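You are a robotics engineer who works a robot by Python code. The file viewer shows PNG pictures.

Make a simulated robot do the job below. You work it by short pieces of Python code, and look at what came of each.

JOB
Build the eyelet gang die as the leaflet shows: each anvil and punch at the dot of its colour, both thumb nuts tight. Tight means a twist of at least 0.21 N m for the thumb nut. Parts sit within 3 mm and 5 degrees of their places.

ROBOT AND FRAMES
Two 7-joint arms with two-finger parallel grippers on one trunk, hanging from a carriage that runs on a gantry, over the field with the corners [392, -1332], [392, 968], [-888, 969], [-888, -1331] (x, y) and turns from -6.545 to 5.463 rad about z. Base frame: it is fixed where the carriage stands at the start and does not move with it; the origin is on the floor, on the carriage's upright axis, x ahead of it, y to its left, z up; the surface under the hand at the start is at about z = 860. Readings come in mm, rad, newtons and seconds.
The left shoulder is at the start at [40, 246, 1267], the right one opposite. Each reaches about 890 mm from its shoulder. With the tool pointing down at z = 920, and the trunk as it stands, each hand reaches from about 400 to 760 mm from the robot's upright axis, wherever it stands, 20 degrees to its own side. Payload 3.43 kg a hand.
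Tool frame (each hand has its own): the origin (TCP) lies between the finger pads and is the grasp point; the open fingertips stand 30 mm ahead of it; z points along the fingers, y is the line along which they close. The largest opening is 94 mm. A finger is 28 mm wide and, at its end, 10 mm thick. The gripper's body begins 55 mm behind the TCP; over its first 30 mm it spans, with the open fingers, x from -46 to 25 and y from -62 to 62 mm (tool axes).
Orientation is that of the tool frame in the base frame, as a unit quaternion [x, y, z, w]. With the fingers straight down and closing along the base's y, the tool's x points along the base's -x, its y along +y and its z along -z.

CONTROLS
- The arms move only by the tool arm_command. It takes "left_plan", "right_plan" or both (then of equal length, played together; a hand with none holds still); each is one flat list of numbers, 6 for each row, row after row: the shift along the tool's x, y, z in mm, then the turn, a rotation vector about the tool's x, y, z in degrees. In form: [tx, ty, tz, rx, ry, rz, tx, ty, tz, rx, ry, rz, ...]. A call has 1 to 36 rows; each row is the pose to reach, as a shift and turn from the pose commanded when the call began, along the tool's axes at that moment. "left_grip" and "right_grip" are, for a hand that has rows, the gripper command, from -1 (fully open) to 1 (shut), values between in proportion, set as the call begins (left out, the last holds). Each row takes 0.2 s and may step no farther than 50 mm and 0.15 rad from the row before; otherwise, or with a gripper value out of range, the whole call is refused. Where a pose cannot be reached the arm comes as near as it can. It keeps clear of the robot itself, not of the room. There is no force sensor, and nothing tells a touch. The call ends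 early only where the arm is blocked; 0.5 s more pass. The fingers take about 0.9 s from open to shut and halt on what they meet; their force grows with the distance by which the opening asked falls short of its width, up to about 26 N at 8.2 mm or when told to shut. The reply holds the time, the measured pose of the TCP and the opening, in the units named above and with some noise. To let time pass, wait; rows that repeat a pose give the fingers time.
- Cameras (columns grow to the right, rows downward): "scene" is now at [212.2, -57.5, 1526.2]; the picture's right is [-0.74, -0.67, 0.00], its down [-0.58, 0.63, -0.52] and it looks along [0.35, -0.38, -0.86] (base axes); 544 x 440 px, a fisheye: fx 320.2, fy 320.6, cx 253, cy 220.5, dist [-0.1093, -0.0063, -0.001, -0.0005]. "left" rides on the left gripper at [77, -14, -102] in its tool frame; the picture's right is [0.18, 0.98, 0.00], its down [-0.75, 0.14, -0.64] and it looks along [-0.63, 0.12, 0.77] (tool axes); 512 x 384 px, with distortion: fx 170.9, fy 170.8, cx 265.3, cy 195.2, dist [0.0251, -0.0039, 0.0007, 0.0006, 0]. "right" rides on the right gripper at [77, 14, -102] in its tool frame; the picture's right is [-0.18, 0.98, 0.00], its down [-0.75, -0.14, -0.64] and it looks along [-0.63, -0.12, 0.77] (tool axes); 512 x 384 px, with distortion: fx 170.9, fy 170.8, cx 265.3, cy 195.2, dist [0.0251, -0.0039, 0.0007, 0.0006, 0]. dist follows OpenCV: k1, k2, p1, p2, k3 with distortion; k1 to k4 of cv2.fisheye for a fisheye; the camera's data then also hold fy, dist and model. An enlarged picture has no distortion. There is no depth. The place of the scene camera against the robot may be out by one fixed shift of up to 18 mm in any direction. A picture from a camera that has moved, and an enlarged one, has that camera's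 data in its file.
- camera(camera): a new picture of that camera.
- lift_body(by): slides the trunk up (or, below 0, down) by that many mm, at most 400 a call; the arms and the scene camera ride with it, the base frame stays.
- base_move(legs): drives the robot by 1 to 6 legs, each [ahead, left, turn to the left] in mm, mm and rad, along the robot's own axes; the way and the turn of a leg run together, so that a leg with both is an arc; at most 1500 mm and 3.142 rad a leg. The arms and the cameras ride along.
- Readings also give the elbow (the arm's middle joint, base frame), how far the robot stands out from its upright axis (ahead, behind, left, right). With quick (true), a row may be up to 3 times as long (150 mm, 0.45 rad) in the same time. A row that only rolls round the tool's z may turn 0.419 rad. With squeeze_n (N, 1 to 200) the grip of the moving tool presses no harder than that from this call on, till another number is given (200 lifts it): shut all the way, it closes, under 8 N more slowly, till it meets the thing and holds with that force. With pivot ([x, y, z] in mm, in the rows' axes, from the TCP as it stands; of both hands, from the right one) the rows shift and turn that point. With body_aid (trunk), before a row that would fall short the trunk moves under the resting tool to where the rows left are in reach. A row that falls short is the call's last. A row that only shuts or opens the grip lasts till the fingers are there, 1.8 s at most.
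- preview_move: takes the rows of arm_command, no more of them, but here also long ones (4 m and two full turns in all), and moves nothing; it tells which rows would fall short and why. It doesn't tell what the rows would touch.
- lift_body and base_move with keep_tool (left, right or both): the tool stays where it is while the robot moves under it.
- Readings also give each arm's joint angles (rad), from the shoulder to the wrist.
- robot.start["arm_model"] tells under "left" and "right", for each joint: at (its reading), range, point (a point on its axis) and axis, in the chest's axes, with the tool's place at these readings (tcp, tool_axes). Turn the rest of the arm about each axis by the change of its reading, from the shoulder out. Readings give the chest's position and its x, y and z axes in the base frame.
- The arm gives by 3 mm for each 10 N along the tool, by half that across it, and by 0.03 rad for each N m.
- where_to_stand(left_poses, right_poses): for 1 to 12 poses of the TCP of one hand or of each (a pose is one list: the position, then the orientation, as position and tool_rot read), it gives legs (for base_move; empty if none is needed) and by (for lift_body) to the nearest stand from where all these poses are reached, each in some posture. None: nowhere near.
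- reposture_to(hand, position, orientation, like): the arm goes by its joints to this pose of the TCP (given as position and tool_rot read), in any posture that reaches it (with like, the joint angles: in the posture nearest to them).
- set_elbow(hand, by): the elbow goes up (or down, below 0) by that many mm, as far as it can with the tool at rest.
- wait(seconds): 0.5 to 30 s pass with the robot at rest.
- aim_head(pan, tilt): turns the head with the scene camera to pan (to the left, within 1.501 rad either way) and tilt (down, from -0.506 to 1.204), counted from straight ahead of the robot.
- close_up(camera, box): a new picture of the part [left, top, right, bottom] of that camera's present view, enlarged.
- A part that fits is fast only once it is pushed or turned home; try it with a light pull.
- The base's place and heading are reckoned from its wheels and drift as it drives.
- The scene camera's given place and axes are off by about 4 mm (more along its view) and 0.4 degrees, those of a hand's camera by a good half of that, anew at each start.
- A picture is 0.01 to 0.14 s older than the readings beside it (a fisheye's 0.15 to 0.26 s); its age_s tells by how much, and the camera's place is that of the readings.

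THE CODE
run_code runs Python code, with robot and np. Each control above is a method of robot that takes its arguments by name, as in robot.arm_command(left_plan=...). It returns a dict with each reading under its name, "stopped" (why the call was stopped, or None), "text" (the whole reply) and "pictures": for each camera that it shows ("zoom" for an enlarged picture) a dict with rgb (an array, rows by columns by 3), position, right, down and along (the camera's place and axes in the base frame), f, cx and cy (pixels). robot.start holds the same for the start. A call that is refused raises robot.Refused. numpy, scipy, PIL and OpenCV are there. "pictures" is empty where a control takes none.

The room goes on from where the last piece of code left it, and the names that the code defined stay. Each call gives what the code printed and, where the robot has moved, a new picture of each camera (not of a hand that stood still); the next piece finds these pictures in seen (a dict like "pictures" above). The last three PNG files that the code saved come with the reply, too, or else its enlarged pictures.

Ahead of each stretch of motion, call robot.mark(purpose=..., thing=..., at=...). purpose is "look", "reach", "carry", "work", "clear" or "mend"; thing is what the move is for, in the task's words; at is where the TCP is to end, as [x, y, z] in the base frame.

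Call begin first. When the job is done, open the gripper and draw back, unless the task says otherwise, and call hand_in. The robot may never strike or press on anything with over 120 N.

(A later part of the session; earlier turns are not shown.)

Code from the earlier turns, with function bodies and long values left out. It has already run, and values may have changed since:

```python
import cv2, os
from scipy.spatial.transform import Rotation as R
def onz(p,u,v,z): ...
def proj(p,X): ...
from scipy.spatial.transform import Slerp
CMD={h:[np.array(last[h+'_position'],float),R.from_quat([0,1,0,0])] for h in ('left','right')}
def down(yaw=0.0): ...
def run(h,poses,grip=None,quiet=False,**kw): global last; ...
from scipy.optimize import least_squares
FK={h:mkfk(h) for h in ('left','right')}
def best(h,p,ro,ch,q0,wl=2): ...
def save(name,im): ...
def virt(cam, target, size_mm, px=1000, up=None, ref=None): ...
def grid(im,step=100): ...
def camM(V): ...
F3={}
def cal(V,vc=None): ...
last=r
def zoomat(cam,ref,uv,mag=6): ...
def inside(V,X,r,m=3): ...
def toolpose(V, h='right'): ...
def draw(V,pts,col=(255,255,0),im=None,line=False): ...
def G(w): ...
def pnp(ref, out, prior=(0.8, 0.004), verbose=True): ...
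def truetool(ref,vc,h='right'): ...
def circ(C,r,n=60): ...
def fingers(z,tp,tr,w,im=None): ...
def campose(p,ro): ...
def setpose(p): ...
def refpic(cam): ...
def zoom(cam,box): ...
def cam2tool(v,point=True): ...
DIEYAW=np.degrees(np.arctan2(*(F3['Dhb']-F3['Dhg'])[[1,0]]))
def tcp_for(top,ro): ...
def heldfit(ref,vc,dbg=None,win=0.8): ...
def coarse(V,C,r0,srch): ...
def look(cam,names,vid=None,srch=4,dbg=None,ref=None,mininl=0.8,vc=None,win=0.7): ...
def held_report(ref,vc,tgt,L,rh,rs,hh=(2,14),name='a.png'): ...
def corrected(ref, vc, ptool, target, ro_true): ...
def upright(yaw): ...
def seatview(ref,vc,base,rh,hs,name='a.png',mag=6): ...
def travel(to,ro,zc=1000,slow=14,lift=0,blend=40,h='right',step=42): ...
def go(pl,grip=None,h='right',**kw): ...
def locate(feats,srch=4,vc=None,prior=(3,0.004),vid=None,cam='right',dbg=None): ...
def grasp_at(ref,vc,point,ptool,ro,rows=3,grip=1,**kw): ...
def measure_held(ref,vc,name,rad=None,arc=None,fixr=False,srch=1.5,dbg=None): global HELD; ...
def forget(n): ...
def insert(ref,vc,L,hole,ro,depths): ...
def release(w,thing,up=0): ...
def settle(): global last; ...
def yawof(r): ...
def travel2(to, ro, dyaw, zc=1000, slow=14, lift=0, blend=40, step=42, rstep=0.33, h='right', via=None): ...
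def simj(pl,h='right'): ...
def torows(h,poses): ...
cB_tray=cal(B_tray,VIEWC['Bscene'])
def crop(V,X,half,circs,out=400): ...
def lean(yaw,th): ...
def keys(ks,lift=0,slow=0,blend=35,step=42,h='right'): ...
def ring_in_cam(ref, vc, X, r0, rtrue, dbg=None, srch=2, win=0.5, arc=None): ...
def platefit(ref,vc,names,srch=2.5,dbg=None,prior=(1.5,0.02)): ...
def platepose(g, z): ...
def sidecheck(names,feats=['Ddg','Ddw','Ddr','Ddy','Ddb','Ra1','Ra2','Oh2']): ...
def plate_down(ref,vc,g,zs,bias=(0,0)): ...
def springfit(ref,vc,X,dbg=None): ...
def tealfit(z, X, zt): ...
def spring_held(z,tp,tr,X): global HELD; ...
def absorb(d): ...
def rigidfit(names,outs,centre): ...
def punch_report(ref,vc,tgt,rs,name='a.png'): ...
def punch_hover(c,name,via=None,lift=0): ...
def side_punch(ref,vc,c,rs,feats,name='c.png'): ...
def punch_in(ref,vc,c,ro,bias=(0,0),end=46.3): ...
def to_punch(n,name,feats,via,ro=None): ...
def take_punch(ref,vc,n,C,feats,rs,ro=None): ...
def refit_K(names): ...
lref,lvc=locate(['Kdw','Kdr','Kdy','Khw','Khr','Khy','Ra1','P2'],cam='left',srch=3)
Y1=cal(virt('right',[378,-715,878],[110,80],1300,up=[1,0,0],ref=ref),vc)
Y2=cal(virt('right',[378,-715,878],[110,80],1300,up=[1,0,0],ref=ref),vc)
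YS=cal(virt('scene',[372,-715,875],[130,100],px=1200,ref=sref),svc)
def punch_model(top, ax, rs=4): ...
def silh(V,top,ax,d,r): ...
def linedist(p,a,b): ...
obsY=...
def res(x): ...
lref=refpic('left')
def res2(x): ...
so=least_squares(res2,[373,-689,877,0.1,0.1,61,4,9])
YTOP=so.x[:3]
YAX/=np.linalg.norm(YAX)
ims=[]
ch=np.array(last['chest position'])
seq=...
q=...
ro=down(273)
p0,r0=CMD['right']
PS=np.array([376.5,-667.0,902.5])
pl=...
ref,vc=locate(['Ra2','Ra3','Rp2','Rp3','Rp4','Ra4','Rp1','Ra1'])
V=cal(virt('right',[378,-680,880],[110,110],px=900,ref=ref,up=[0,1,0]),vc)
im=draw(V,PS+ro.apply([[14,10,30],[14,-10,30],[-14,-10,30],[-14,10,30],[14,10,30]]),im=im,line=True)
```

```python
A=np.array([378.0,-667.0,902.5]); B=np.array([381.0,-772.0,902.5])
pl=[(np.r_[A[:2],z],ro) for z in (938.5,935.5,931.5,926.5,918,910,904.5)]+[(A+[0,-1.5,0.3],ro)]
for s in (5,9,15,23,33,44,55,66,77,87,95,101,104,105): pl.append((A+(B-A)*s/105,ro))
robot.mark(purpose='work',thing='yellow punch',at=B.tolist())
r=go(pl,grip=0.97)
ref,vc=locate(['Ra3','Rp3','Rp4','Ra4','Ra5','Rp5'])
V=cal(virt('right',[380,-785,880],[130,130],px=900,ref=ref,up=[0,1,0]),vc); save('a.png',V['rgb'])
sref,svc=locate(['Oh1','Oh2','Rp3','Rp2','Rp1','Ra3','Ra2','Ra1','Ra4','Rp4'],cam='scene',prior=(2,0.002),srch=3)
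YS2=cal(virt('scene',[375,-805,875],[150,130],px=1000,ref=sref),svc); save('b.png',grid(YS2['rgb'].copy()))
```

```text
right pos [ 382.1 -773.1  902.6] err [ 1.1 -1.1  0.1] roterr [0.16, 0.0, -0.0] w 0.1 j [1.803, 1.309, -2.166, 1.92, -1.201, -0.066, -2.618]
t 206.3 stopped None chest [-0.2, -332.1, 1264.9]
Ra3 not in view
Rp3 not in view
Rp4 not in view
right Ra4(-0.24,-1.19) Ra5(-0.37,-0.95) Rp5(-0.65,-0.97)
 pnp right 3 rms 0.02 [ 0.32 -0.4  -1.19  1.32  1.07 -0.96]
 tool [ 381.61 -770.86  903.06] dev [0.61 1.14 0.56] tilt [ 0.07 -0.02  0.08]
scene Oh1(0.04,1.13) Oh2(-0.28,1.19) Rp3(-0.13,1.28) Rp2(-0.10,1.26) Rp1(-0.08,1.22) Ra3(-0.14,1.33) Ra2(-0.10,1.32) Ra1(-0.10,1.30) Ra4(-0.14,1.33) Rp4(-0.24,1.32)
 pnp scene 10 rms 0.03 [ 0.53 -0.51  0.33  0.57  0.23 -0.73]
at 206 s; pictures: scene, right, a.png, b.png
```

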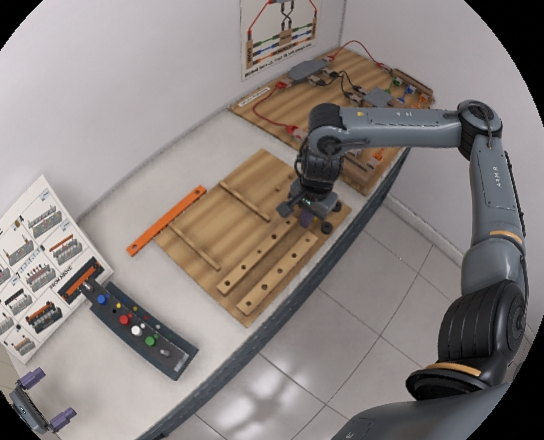

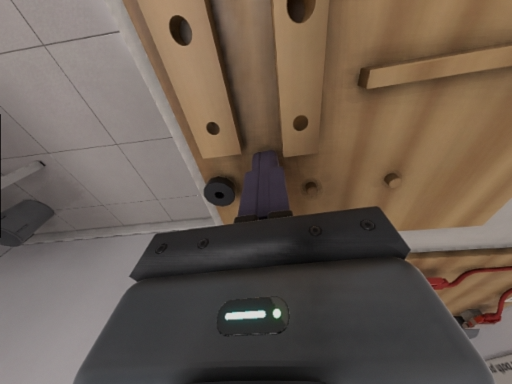

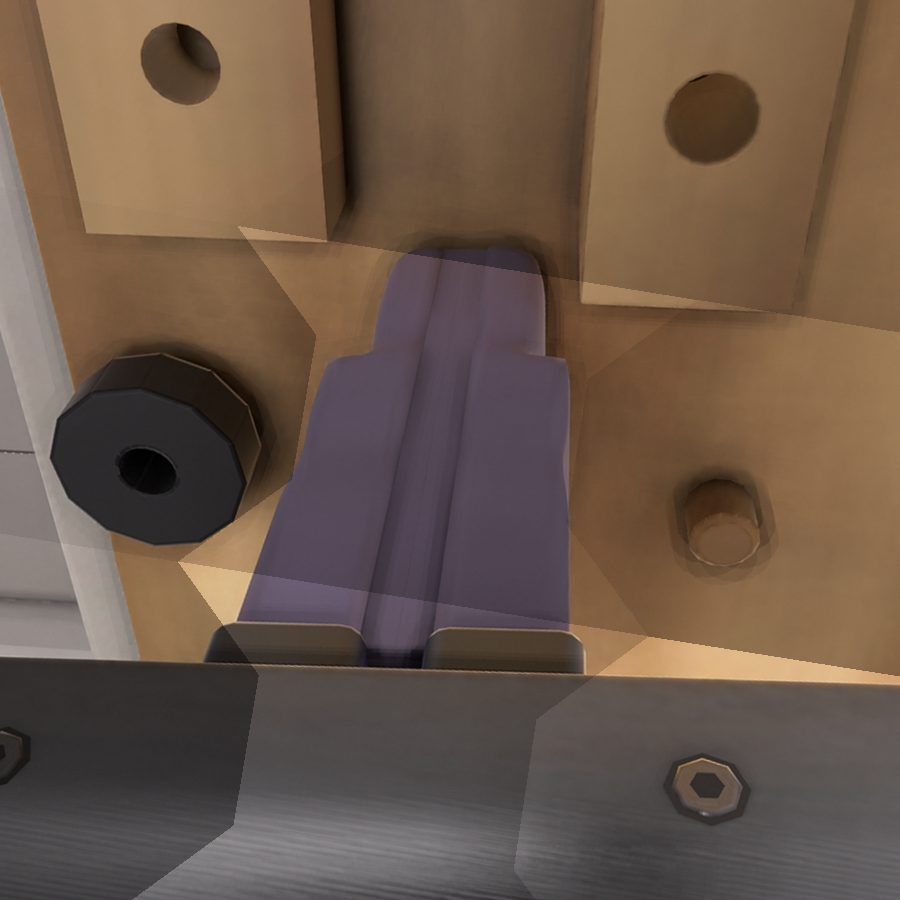

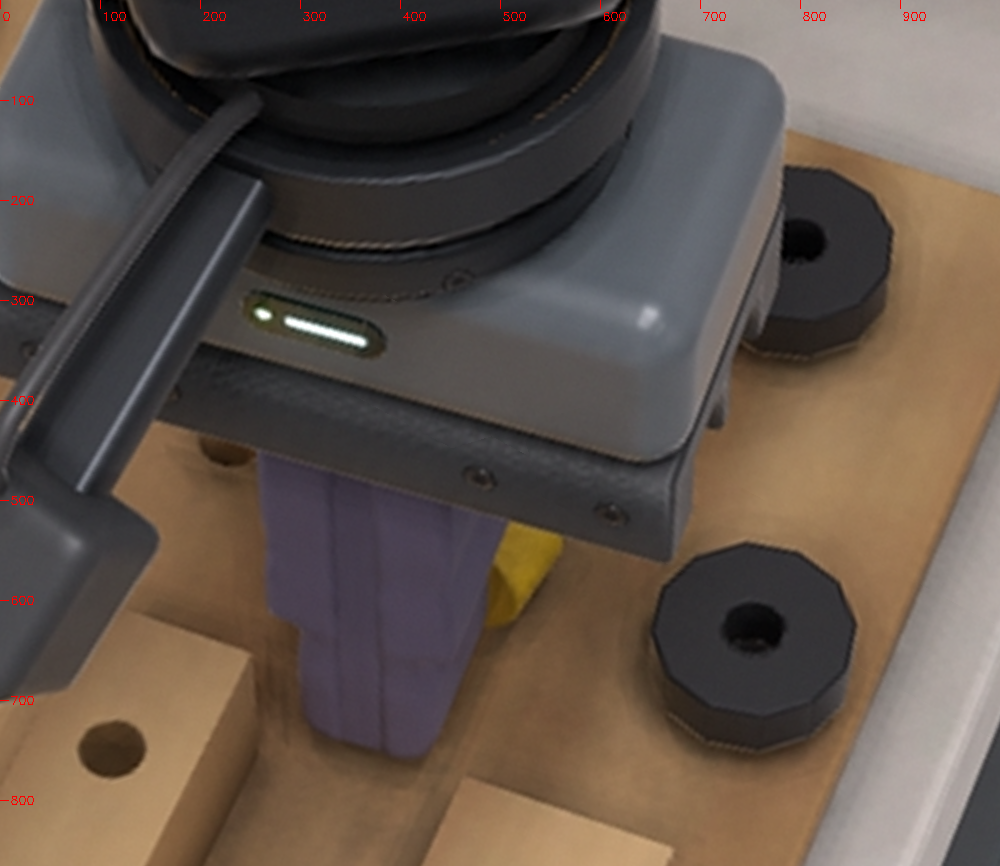

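```python
robot.mark(purpose='reach',thing='yellow punch',at=[380.,-786.,897.])
r=run('right',[(CMD['right'][0]+[0,0.3,0],ro)],grip=G(31))
ref,vc=locate(['Ra4','Ra5','Rp5','nut1'],vc=vc)
Y3=cal(virt('right',[380,-800,875],[70,80],px=900,ref=ref,up=[0,1,0]),vc); save('a.png',grid(Y3['rgb'].copy()))
sref,svc=locate(['Oh1','Oh2','Rp3','Rp2','Rp1','Ra3','Ra2','Ra1','Ra4','Rp4'],cam='scene',prior=(2,0.002),srch=3)
YS2=cal(virt('scene',[375,-795,875],[90,80],px=900,ref=sref),svc); save('b.png',grid(YS2['rgb'].copy()))
```

```text
right pos [ 382.2 -772.2  903.4] err [ 1.2 -0.5  0.9] roterr [-0.0, -0.0, -0.0] w 30.7 j [1.801, 1.306, -2.166, 1.918, -1.201, -0.066, -2.616]
t 207.1 stopped None chest [-0.2, -332.2, 1264.9]
right Ra4(-0.76,0.42) Ra5(-0.76,0.36) Rp5(-0.63,0.42) nut1(-0.30,0.42)!
 pnp right 3 rms 0.02 [ 1.02 -0.23 -0.84  1.35  0.85 -0.07]
 tool [ 382.23 -771.    902.89] dev [1.23 0.7  0.39] tilt [ 0.07 -0.04  0.03]
scene Oh1(-0.07,0.87) Oh2(-0.36,1.00) Rp3(-0.22,1.06) Rp2(-0.17,1.04) Rp1(-0.14,1.01) Ra3(-0.23,1.10) Ra2(-0.20,1.08) Ra1(-0.19,1.06) Ra4(-0.22,1.11) Rp4(-0.31,1.08)
 pnp scene 10 rms 0.03 [ 0.38 -0.45  0.26  0.53  0.15 -0.68]
at 207 s; pictures: scene, right, a.png, b.png
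```

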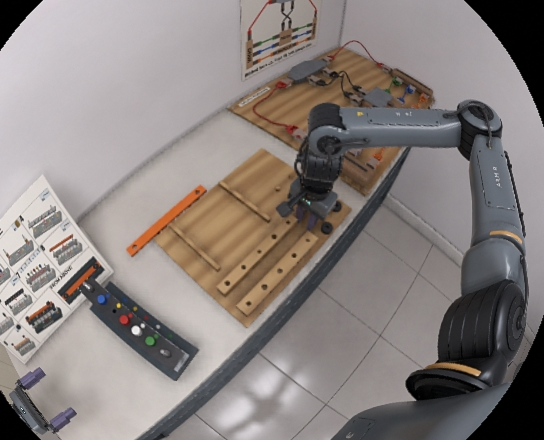

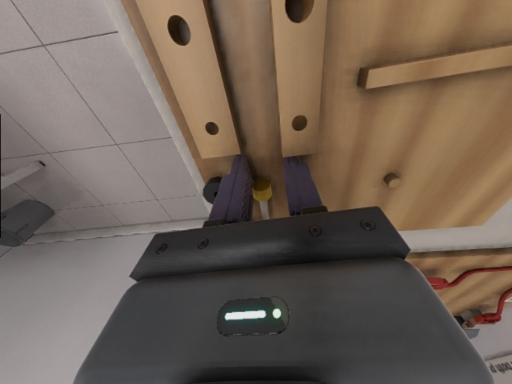

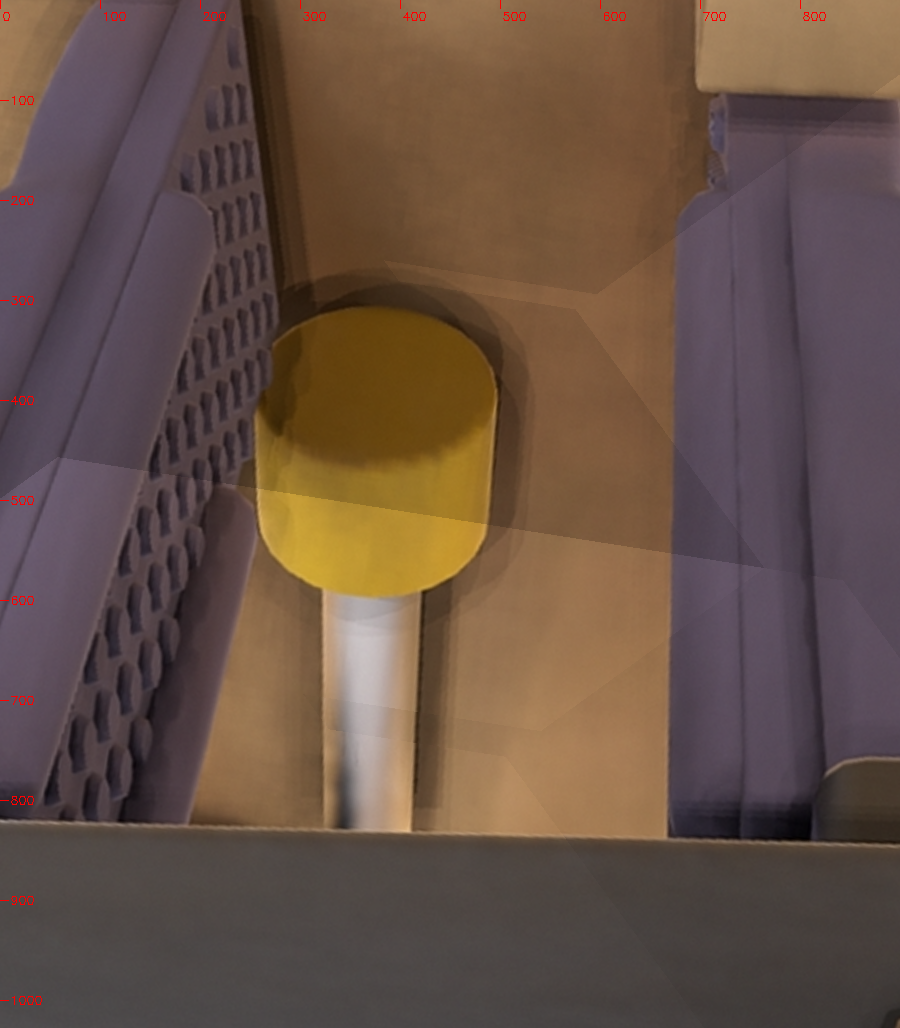

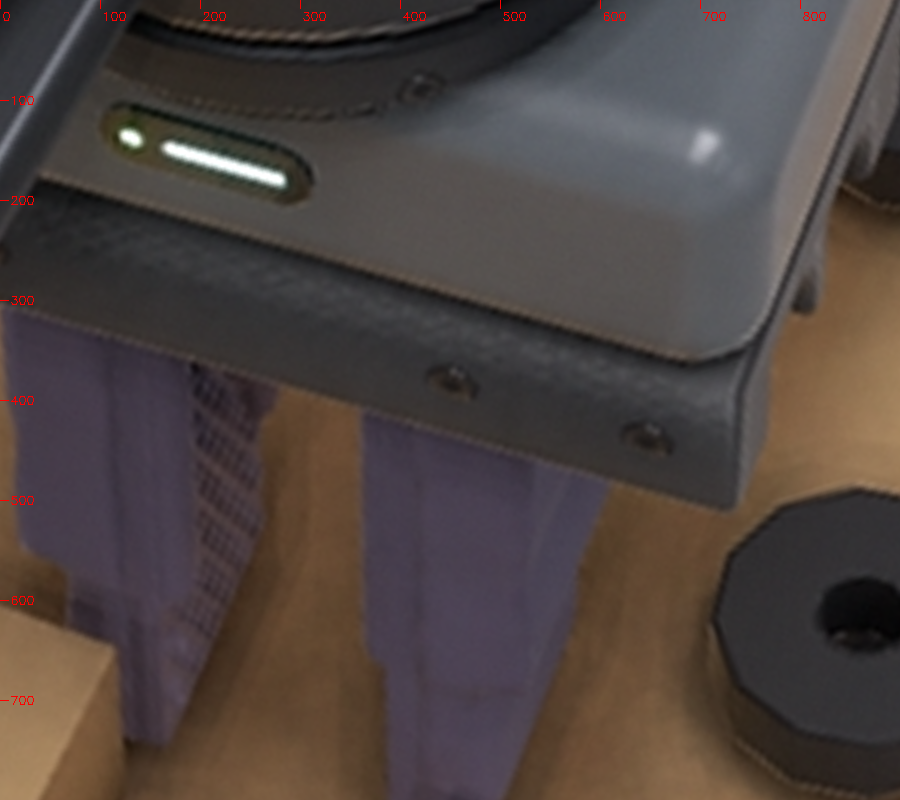

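```python
LY=62.3
def punch_model(top,ax,rs=4):
    ax=ax/np.linalg.norm(ax); u=np.cross(ax,[0,0,1.]) if abs(ax[2])<0.9 else np.cross(ax,[1.,0,0]); u/=np.linalg.norm(u); v=np.cross(ax,u); t=np.linspace(0,2*np.pi,96)
    ring=lambda d,r: top-ax*d+r*(np.cos(t)[:,None]*u+np.sin(t)[:,None]*v)
    return [ring(0,8.4),ring(0.6,9),ring(13.4,9),ring(14,rs),ring(LY-4,rs),ring(LY,rs*0.45)]
from scipy.spatial import ConvexHull
def hull_edges(V,top,ax,part):
    rg=punch_model(top,ax); P=proj(V,np.vstack(rg[:3] if part=='h' else rg[3:])); return ConvexHull(P).equations
def sd(eq,pts): return (np.array(pts,float)@eq[:,:2].T+eq[:,2]).max(1)
def fit_punch(obs,x0,par,prior=None):
    def f(x):
        top,ax=par(x); out=[sd(hull_edges(V,top,ax,k),pts) for V,k,pts in obs]
        if prior is not None: out.append((x-np.array(x0))/prior)
        return np.concatenate(out)
    so=least_squares(f,x0,loss='soft_l1',f_scale=1.5,x_scale='jac',diff_step=None); print(' fit',np.round(so.x,3),np.round(so.fun,1)); return par(so.x)
def par_floor(x):
    ax=np.array([x[2],1,0.1]); return np.array([x[0],x[1],875.38]),ax/np.linalg.norm(ax)
obs=[(Y3,'h',[(378,307),(440,320),(485,360),(498,400),(490,500),(372,597),(440,582),(300,580),(258,500),(310,321)]),(Y3,'s',[(322,620),(323,820),(421,620),(411,820)])]
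YTOP,YAX=fit_punch(obs,[375,-786,0.01],par_floor)
print(YTOP,YAX,YTOP-LY*YAX,np.degrees(np.arctan2(-YAX[0],YAX[1])))
im=None
for rg in punch_model(YTOP,YAX): im=draw(Y3,rg,im=im,line=True,col=(0,255,255))
tp,tr=truetool(ref,vc); im=fingers(Y3,tp,tr,30.7,im=im); save('a.png',im)
print(tr.inv().apply(YTOP-tp))
```

```text
fit [ 374.86 -787.33    0.05] [ 2.2  2.8 -1.9  0.5  0.   1.5  0.7  3.4 -0.5  1.1  0.6  0.2  1.   0. ]
[ 374.86 -787.33  875.38] [0.05 0.99 0.1 ] [ 371.69 -849.24  869.19] -2.9338963983561372
[-15.94  -8.25  27.48]
at 207 s; pictures: a.png
```

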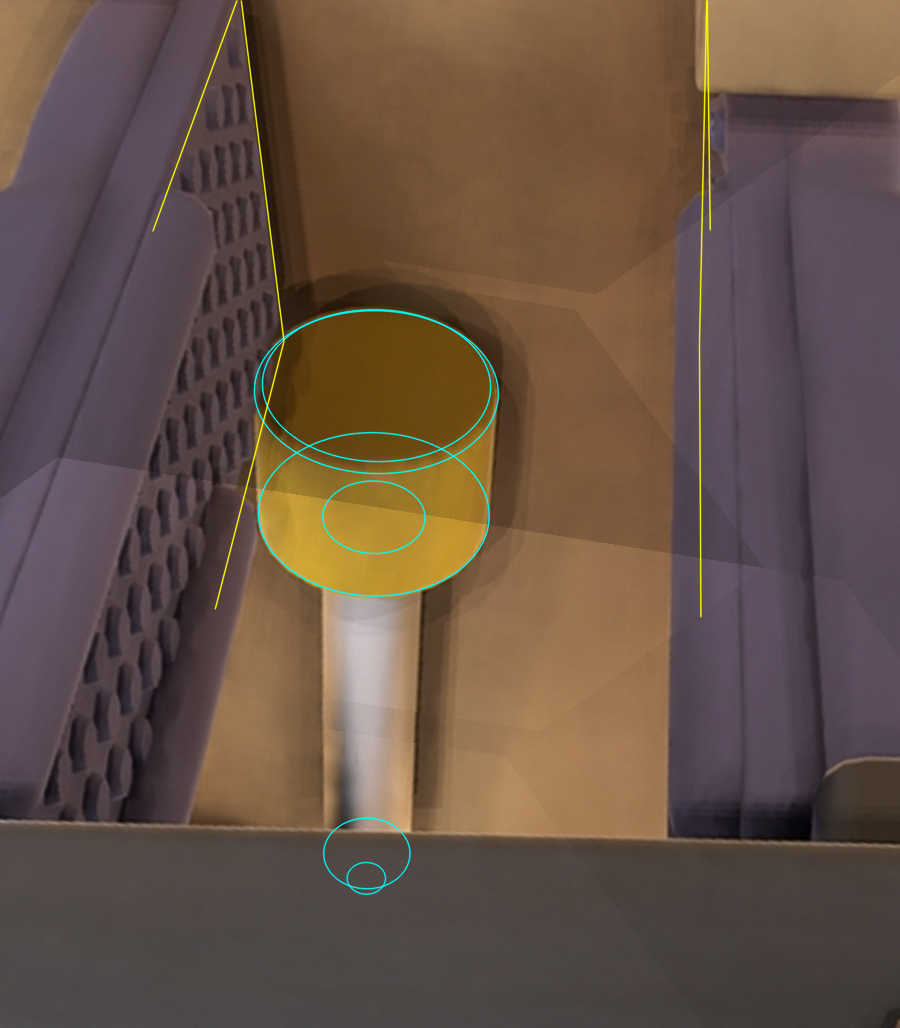

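```python
ro=lean(267.1,5.7); print(ro.apply([1,0,0]),YAX)
p1,r1=corrected(ref,vc,np.array([-15.2,0,23.0]),YTOP,ro); p2,r2=corrected(ref,vc,np.array([1.5,0,22.8]),YTOP,ro)
p0,r0=CMD['right']; sl=Slerp([0,1],R.concatenate([r0,r1]))
pl=[(p0+(p1-p0)*t,sl(t)) for t in (0.3,0.7,1.0)]+[(p1+(p2-p1)*t,r2) for t in (0.12,0.45,0.82,1.0)]
for p,r_ in pl: print(np.round(p+r_.apply([[14,22.5,30],[14,-22.5,30],[-14,22.5,30],[-14,-22.5,30]]),1).tolist())
robot.mark(purpose='reach',thing='yellow punch',at=p2.tolist())
r=go(pl,grip=G(25))
ref,vc=locate(['Ra5','Rp5','Ra4','Rp4'],vc=vc)
Y3=cal(virt('right',YTOP-[0,12,0],[70,80],px=900,ref=ref,up=[0,1,0]),vc)
im=None
for rg in punch_model(YTOP,YAX): im=draw(Y3,rg,im=im,line=True,col=(0,255,255))
tp,tr=truetool(ref,vc); im=fingers(Y3,tp,tr,25,im=im); save('a.png',im)
print(tr.inv().apply(YTOP-tp))
```

```text
[0.05 0.99 0.1 ] [0.05 0.99 0.1 ]
[[401.2, -757.4, 872.0], [356.2, -758.4, 872.0], [401.8, -785.4, 871.2], [356.8, -786.3, 871.1]]
[[399.1, -758.6, 871.4], [354.1, -757.7, 871.3], [398.6, -786.5, 869.4], [353.6, -785.6, 869.4]]
[[397.6, -759.5, 870.9], [352.6, -757.2, 870.9], [396.2, -787.3, 868.1], [351.2, -785.0, 868.2]]
[[397.5, -761.5, 870.7], [352.5, -759.2, 870.7], [396.1, -789.3, 867.9], [351.1, -787.0, 868.0]]
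[[397.2, -767.0, 870.0], [352.3, -764.7, 870.1], [395.8, -794.8, 867.3], [350.8, -792.5, 867.3]]
[[396.9, -773.1, 869.4], [352.0, -770.8, 869.4], [395.5, -800.9, 866.6], [350.5, -798.6, 866.7]]
[[396.7, -776.1, 869.0], [351.8, -773.8, 869.1], [395.3, -803.9, 866.3], [350.4, -801.6, 866.3]]
right pos [ 376.4 -793.3  899.7] err [ 2.96 -1.53  2.17] roterr [0.04, -0.09, 0.33] w 25.0 j [1.787, 1.395, -2.149, 1.864, -1.164, 0.019, -2.655]
t 208.9 stopped None chest [-0.1, -332.1, 1264.9]
Ra4 not in view
Rp4 not in view
right Ra5(0.55,-0.53) Rp5(-0.08,-0.95)
 pnp right 2 rms 0.03 [ 0.78 -0.46 -2.45 -1.1   3.29 -5.2 ]
 tool [ 374.99 -790.44  899.34] dev [1.55 1.33 1.81] tilt [-0.05  0.03  0.35]
[ 0.77 -0.23 24.15]
at 209 s; pictures: scene, right, a.png
```

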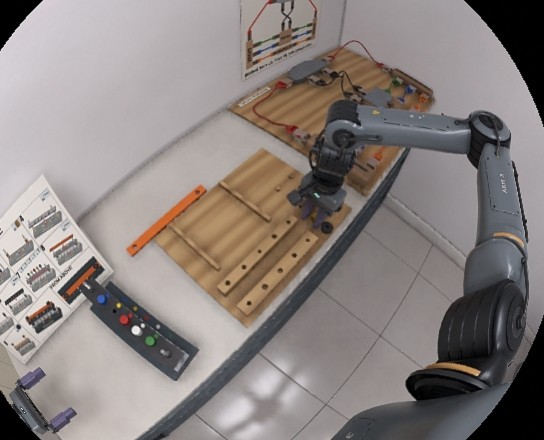

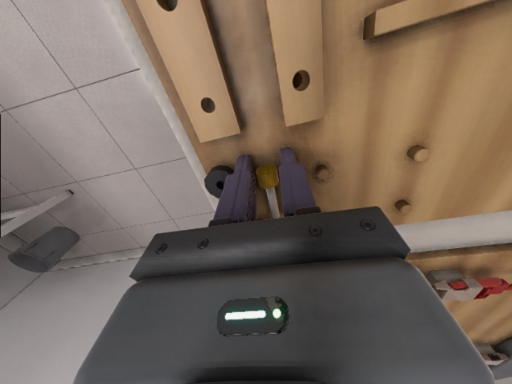

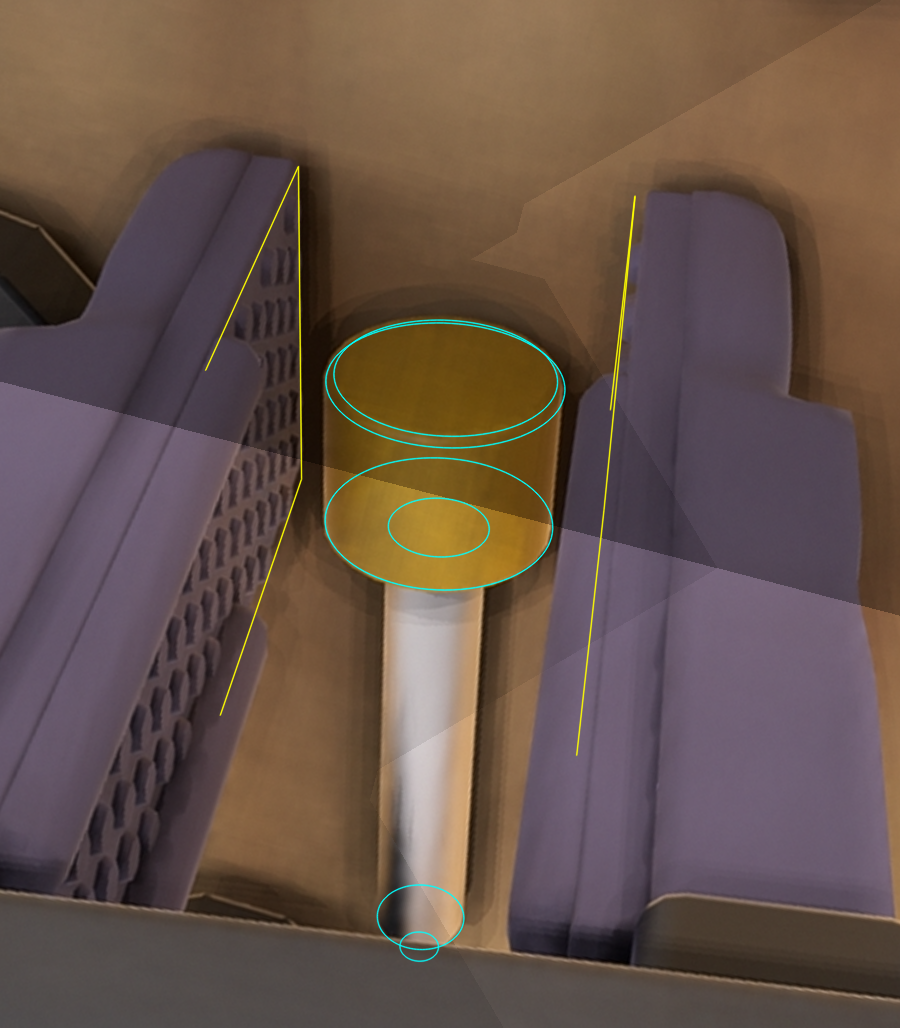

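```python
pc,rc=CMD['right']
r=run('right',[(pc+[0,-0.4,-0.7],rc)]*4,grip=1)
ref,vc=locate(['Ra5','Rp5'],vc=vc)
Y3=cal(virt('right',YTOP-[0,18,0],[60,75],px=900,ref=ref,up=[0,1,0]),vc)
im=None
for rg in punch_model(YTOP,YAX): im=draw(Y3,rg,im=im,line=True,col=(0,255,255))
save('a.png',np.hstack([grid(Y3['rgb'].copy()),im]))
tp,tr=truetool(ref,vc); print(tr.inv().apply(YTOP-tp),tr.inv().apply(YAX))
```

```text
right pos [ 374.9 -792.   899.9] err [1.46 0.17 3.07] roterr [-0.21, -0.15, 0.09] w 16.6 j [1.785, 1.398, -2.147, 1.868, -1.164, 0.016, -2.649]
t 210.3 stopped None chest [-0.0, -332.3, 1264.9]
right Ra5(0.22,0.67) Rp5(-0.01,0.89)
 pnp right 2 rms 0.01 [ 0.89  0.53 -2.36 -0.46  1.28 -1.82]
 tool [ 374.69 -791.6   899.09] dev [1.25 0.57 2.26] tilt [-0.02  0.    0.13]
[ 1.94 -0.01 24.01] [ 1.  0. -0.]
at 210 s; pictures: scene, right, a.png
```

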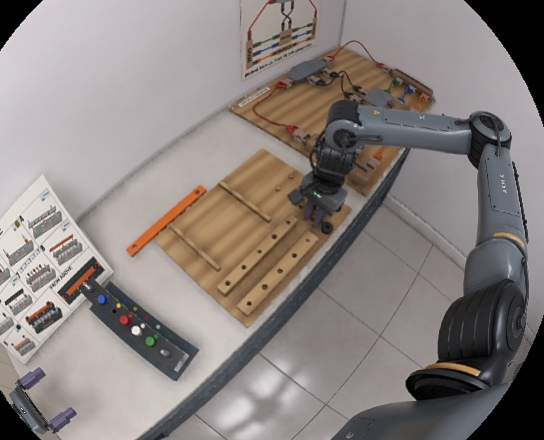

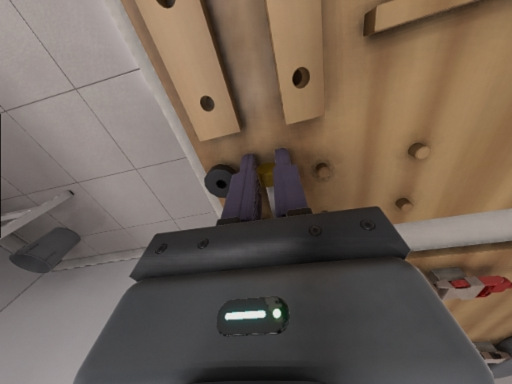

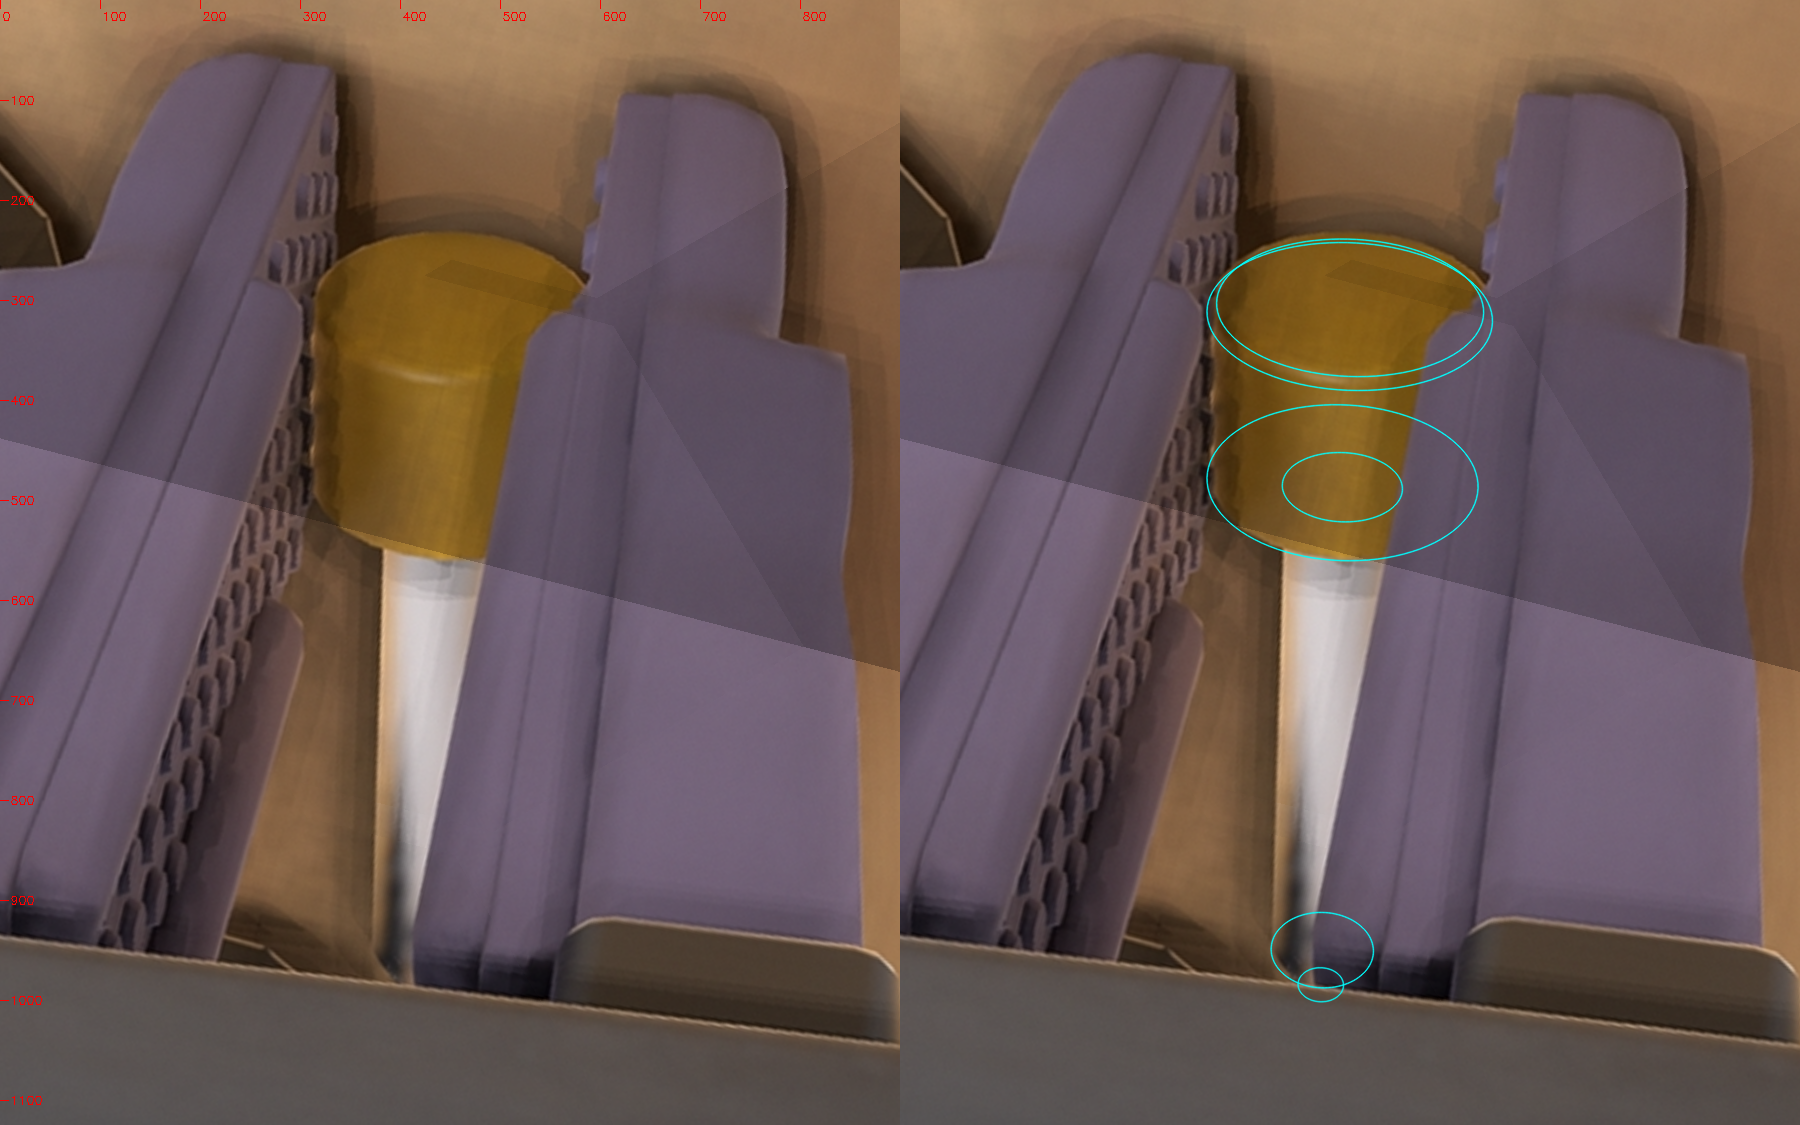

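```python
HELD=dict(top=np.array([2.2,0.1,24.0]),ax=np.array([1.,0,0]),r=9)
refit_K(['Khy','Kdy','Kdr','Kdw','Kdg','Kdb'])
ro=lean(270+DIEYAW,90); hov=tcp_for(F3['Khy']+[0,0,LY+4],ro); p0,r0=CMD['right']; zt=ro.apply([0,0,1.])
ks=[(p0+[0,3,55],r0),((405,-660,1000),lean(272,30)),((470,-500,1035),lean(277,64)),(hov-50*zt+[0,0,22],ro),(hov+[0,0,16],ro),(hov,ro)]
pl=keys(ks,lift=14,slow=5,blend=30); print(len(pl),hov)
for p,r_ in pl[::2]: print(np.round(p),np.round(p+r_.apply(HELD['top']-LY*HELD['ax'])))
robot.mark(purpose='carry',thing='yellow punch',at=(hov-[0,0,50]).tolist())
r=go(pl)
ref,vc=locate(['Kdb','Kdr','Kdy','Ddb','Ddr','Ddw','Kdw','Ddy','P1','P2'])
```

```text
scene Oh1(0.22,0.85) Oh2(-0.21,0.94) Rp5(-0.40,0.43) Ra5(-0.32,0.39) Ra4(-0.32,0.39) Ra1(-0.32,0.38) Ddb(0.17,1.00) Ddy(0.16,0.94) Ddr(0.14,0.96) Ddw(0.15,0.97) Ddg(0.25,1.00)
 pnp scene 11 rms 0.15 [ 0.02  1.42  1.18  2.48  0.26 -0.22]
scene Khy(0.16,0.03) Kdy(0.16,0.16) Kdr(0.20,0.16) Kdw(0.22,0.26) Kdg(0.17,0.25) Kdb(0.15,0.09)
plate shift [0.18 0.16] turn -0.07542696045737339 [-0.39  0.54 72.06] [-0.56  0.4  71.7 ]
19 [ 513.49 -337.32 1017.47]
[ 373. -792.  904.] [ 371. -850.  874.]
[ 373. -790.  933.] [ 371. -848.  903.]
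[ 388. -731.  973.] [ 387. -782.  933.]
[ 407. -657. 1000.] [ 408. -697.  948.]
[ 435. -587. 1016.] [ 436. -612.  956.]
[ 463. -517. 1031.] [ 464. -525.  967.]
[ 493. -450. 1037.] [ 492. -442.  973.]
[ 519. -384. 1038.] [ 515. -360.  978.]
[ 513. -337. 1022.] [ 509. -314.  962.]
[ 513. -337. 1017.] [ 509. -314.  957.]
right pos [ 514.8 -336.6 1017.1] err [ 1.31  0.72 -0.37] roterr [0.04, 0.18, -0.0] w 16.6 j [1.155, 0.639, -1.607, 1.429, -0.079, 0.942, -2.066]
t 214.4 stopped None chest [-0.8, -333.5, 1263.8]
right Kdb(2.52,-2.90)! Kdr(-4.10,-2.96)! Kdy(3.86,-3.81)! Ddb(-3.10,0.29)! Ddr(-1.84,0.36)! Ddw(2.47,0.19)! Kdw(-3.60,-2.32)! Ddy(-2.71,-0.75)! P1(2.85,-0.87)! P2(-3.68,-3.53)!
Traceback (most recent call last):
  File "code44", line 14, in locate
    ref=refpic(cam); o=look(cam,feats,ref=ref,vc=vc,srch=srch,vid=vid,dbg=dbg); vc=pnp(ref,o,prior=prior)
                                                                                   ~~~^^^^^^^^^^^^^^^^^^^
  File "code29", line 13, in pnp
    so=least_squares(f,np.zeros(6),loss='soft_l1',f_scale=2)
  File "code29", line 12, in f
    e,dist=geo(v); return np.concatenate([(e/(0.04+dist*0.00025)[:,None]).ravel(),v/([prior[0]]*3+[prior[1]*1000]*3)])
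           ~~~^^^
  File "code29", line 10, in geo
    c=CAL[cam]+v; L=R.from_rotvec(c[3:]/1000).inv().apply((X-O)@M-c[:3]); dist=np.linalg.norm(L,axis=1); return L-D*dist[:,None],dist
                                                           ~^~
ValueError: operands could not be broadcast together with shapes (0,) (3,)
at 214 s; pictures: scene, right, 1407_zoom.png, 1408_zoom.png, 1409_zoom.png
```

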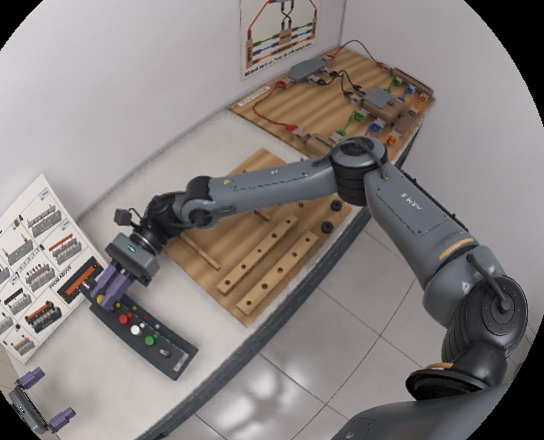

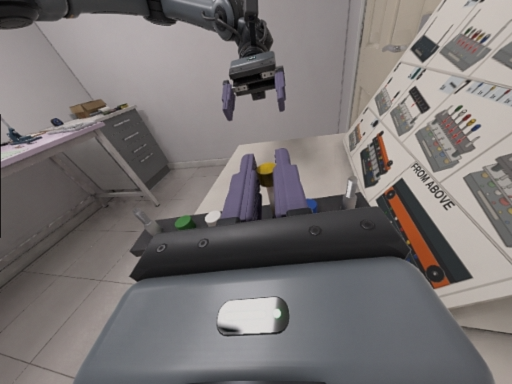

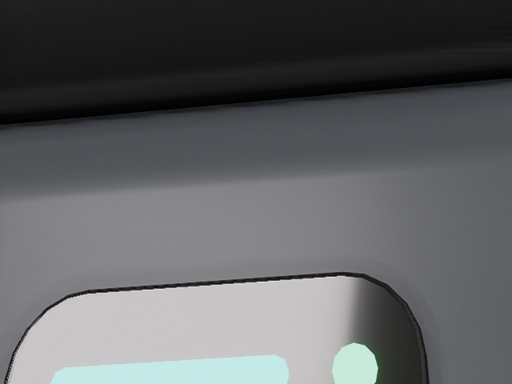

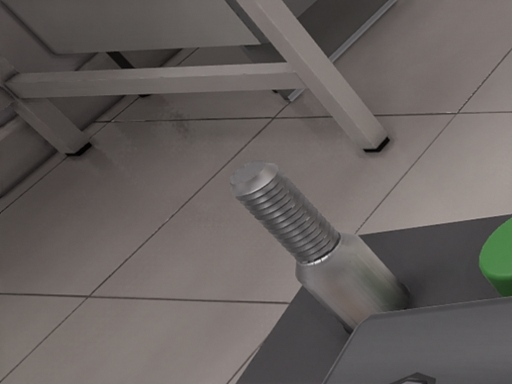

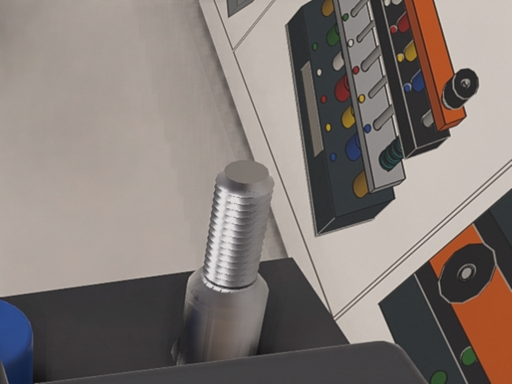

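```python
def twoviews(zc=30,size=(70,90)):
    global sref,svc,lref,lvc,VS,VL
    sref,svc=locate(['Kdr','Kdw','Kdg','Ddy','Ddr','Ddw','Ddg','Ra1','Ra3','Ra5','Rp5','Rp1','Oh1'],cam='scene',prior=(2,0.002),srch=3)
    lref,lvc=locate(['Kdg','Kdw','Kdr','Kdb','Kdy','Khy','Ra1','Ra2','Rp1','Rp2'],cam='left',srch=3)
    VS=cal(virt('scene',F3['Khy']+[0,0,zc],size,px=800,ref=sref),svc); VL=cal(virt('left',F3['Khy']+[0,0,zc],size,px=800,ref=lref),lvc)
def showfit(top,ax,name='b.png'):
    ims=[]
    for V in (VS,VL):
        im=None
        for rg in punch_model(top,ax): im=draw(V,rg,im=im,line=True,col=(0,255,255))
        ims.append(draw(V,circ(F3['Khy'],4.4),im=im,line=True))
    save(name,np.hstack(ims))
twoviews()
save('a.png',np.hstack([grid(VS['rgb'].copy()),grid(VL['rgb'].copy())]))
pc,rc=CMD['right']; showfit(pc+rc.apply(HELD['top']),rc.apply(HELD['ax']))
```

```text
scene Kdr(0.23,1.06) Kdw(0.19,1.08) Kdg(0.12,1.06) Ddy(0.33,1.21) Ddr(0.29,1.21) Ddw(0.30,1.24) Ddg(0.38,1.28) Ra1(0.03,0.64) Ra3(0.03,0.77) Ra5(-0.11,0.66) Rp5(-0.15,0.70) Rp1(-0.01,0.59) Oh1(0.70,2.30)!
 pnp scene 12 rms 0.14 [-0.37  0.14  1.25  0.66  1.2  -0.65]
left Kdg(-0.40,3.77)! Kdw(-0.92,-1.25)! Kdr(2.22,-2.95)! Kdb(-2.68,-3.93)! Kdy(-0.92,2.20)! Khy(-1.17,1.99) Ra1(-0.30,2.40) Ra2(-0.24,2.37) Rp1(-0.56,2.21) Rp2(-0.45,2.38)!
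 pnp left 4 rms 0.05 [-0.84 -1.08 -0.92 -0.54  0.66  0.2 ]
at 214 s; pictures: a.png, b.png
```

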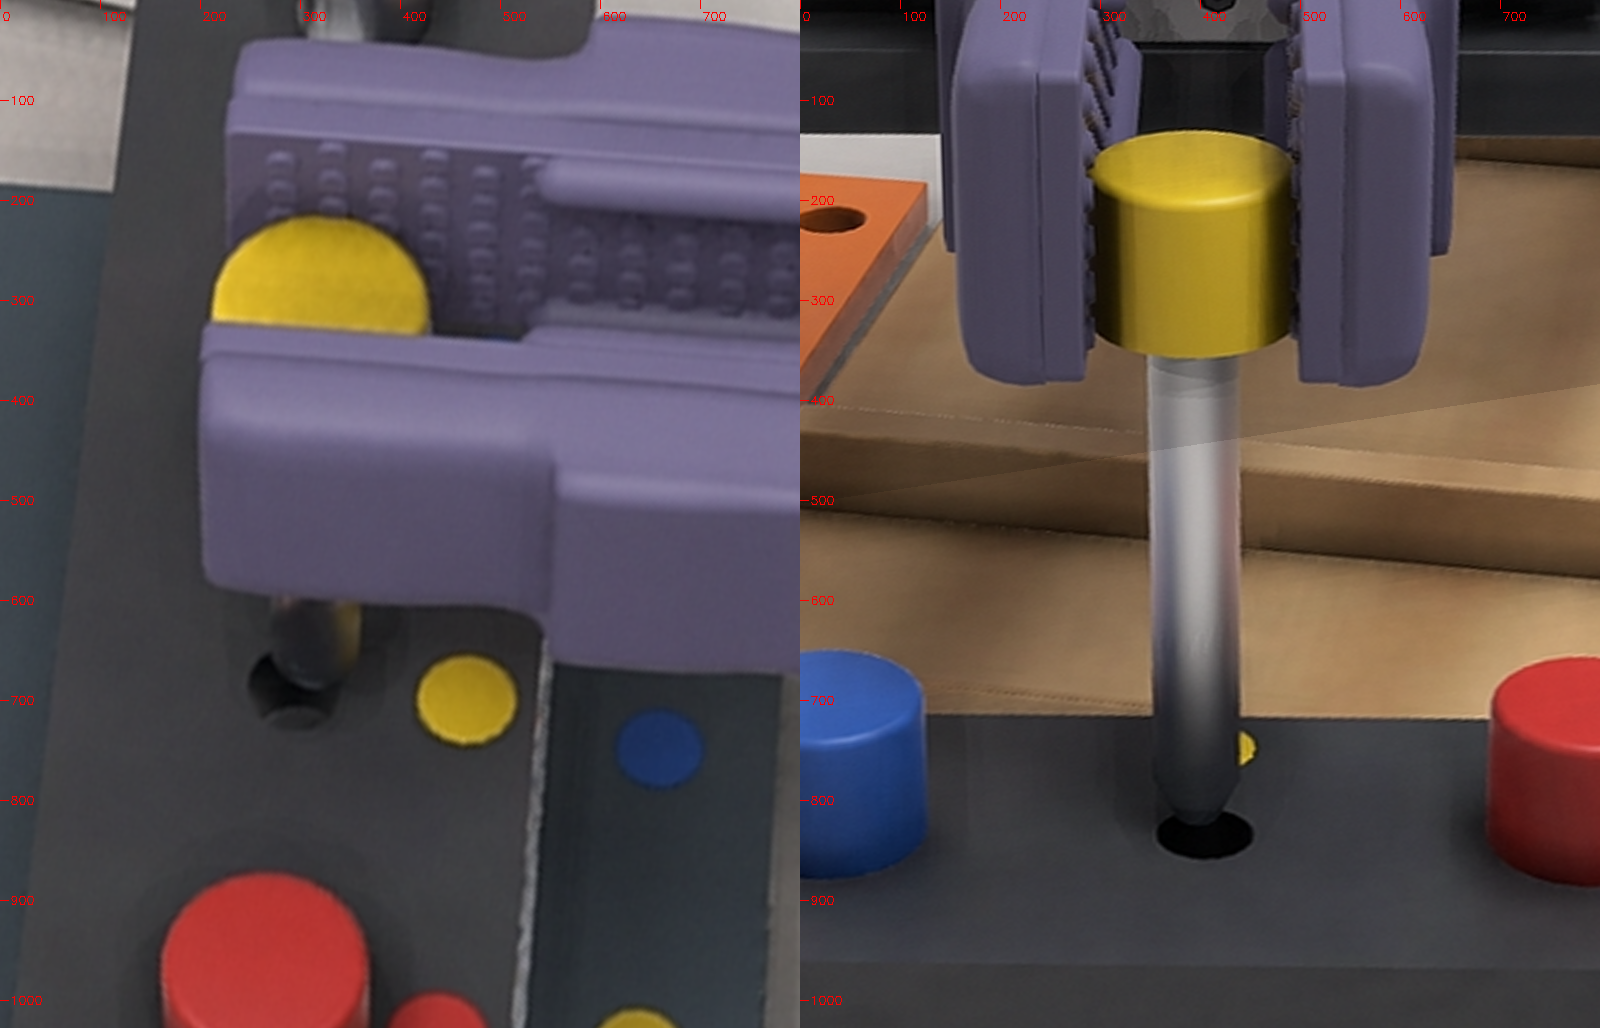

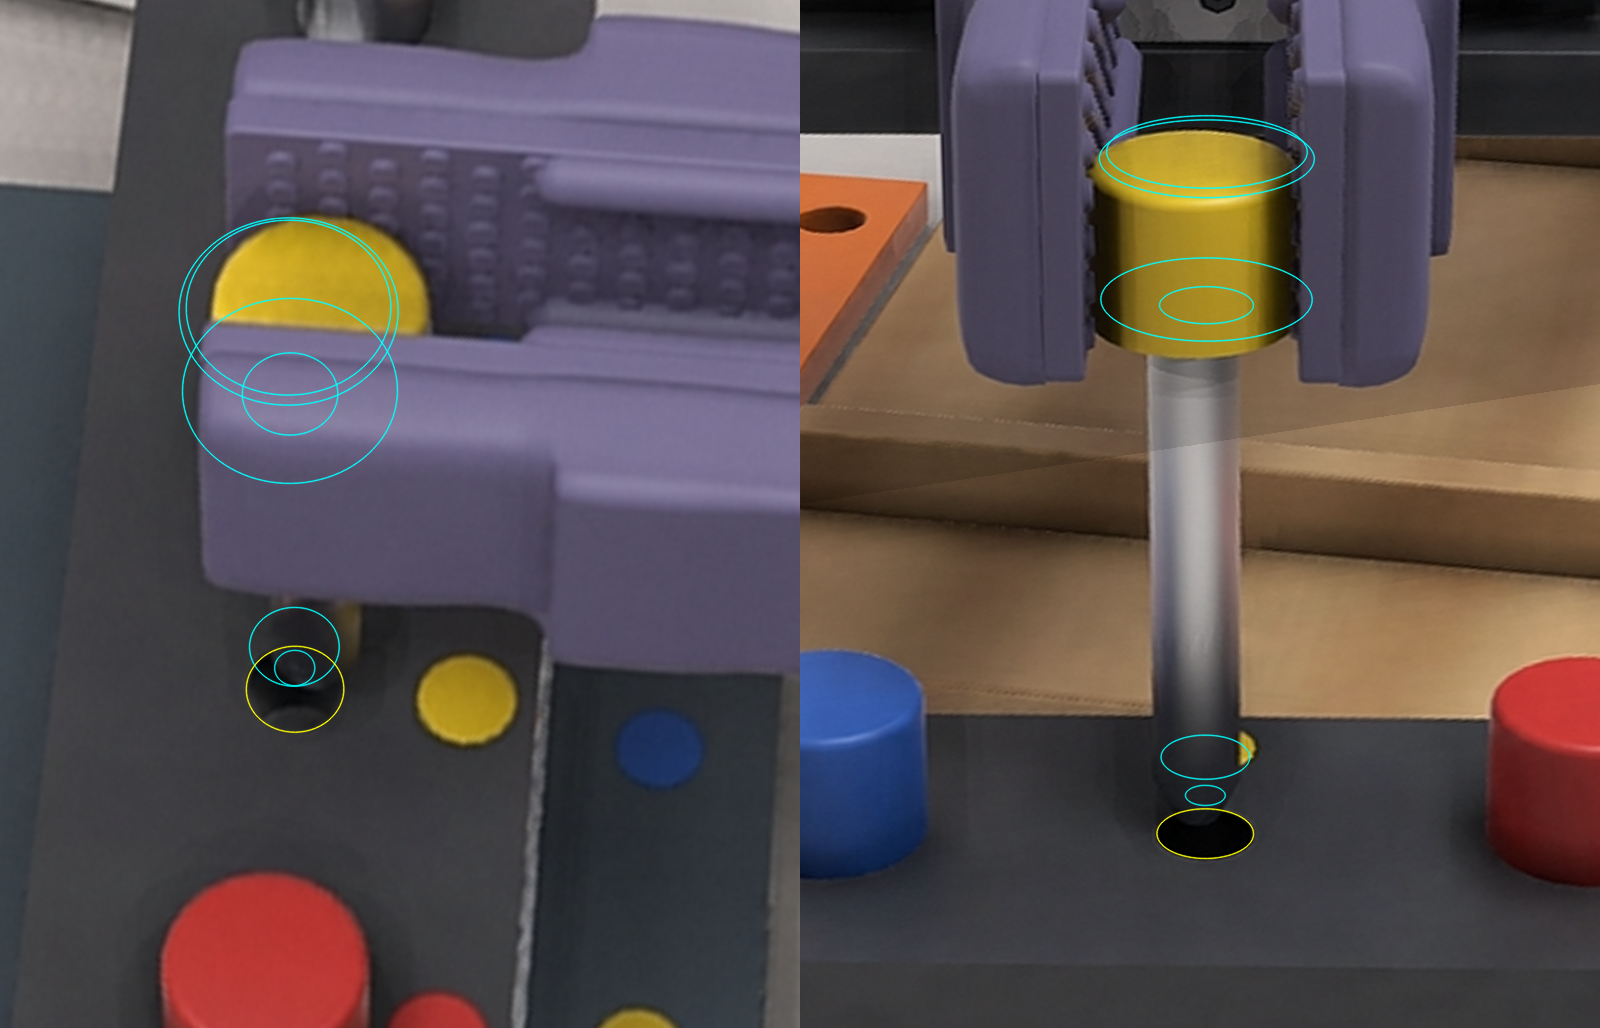

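```python
def par_up(x):
    ax=np.array([x[3],x[4],1.]); return np.array(x[:3]),ax/np.linalg.norm(ax)
obs=[(VS,'h',[(212,312),(430,315),(320,216),(245,243),(400,245)]),(VS,'s',[(271,612),(360,615),(315,688)]),(VL,'h',[(397,131),(397,358),(330,343),(462,343),(330,142),(462,143)]),(VL,'s',[(348,380),(439,380),(353,740),(440,740),(397,825)])]
top,ax=fit_punch(obs,[510,-316,1017,0,0],par_up)
print(top-F3['Khy'],top-LY*ax-F3['Khy'],np.degrees(ax[:2])); showfit(top,ax)
```

```text
fit [ 511.41 -315.91 1017.28    0.02   -0.01] [-0.2  0.2  3.6  1.7  3.  -1.2  0.  -3.7  1.1  4.3 -4.1  0.9 -2.6 -0.2 -3.1  1.8 -1.2 -0.2  7.1]
[ 2.   -2.24 63.91] [ 1.02 -1.52  1.62] [ 0.9  -0.66]
at 214 s; pictures: b.png
```

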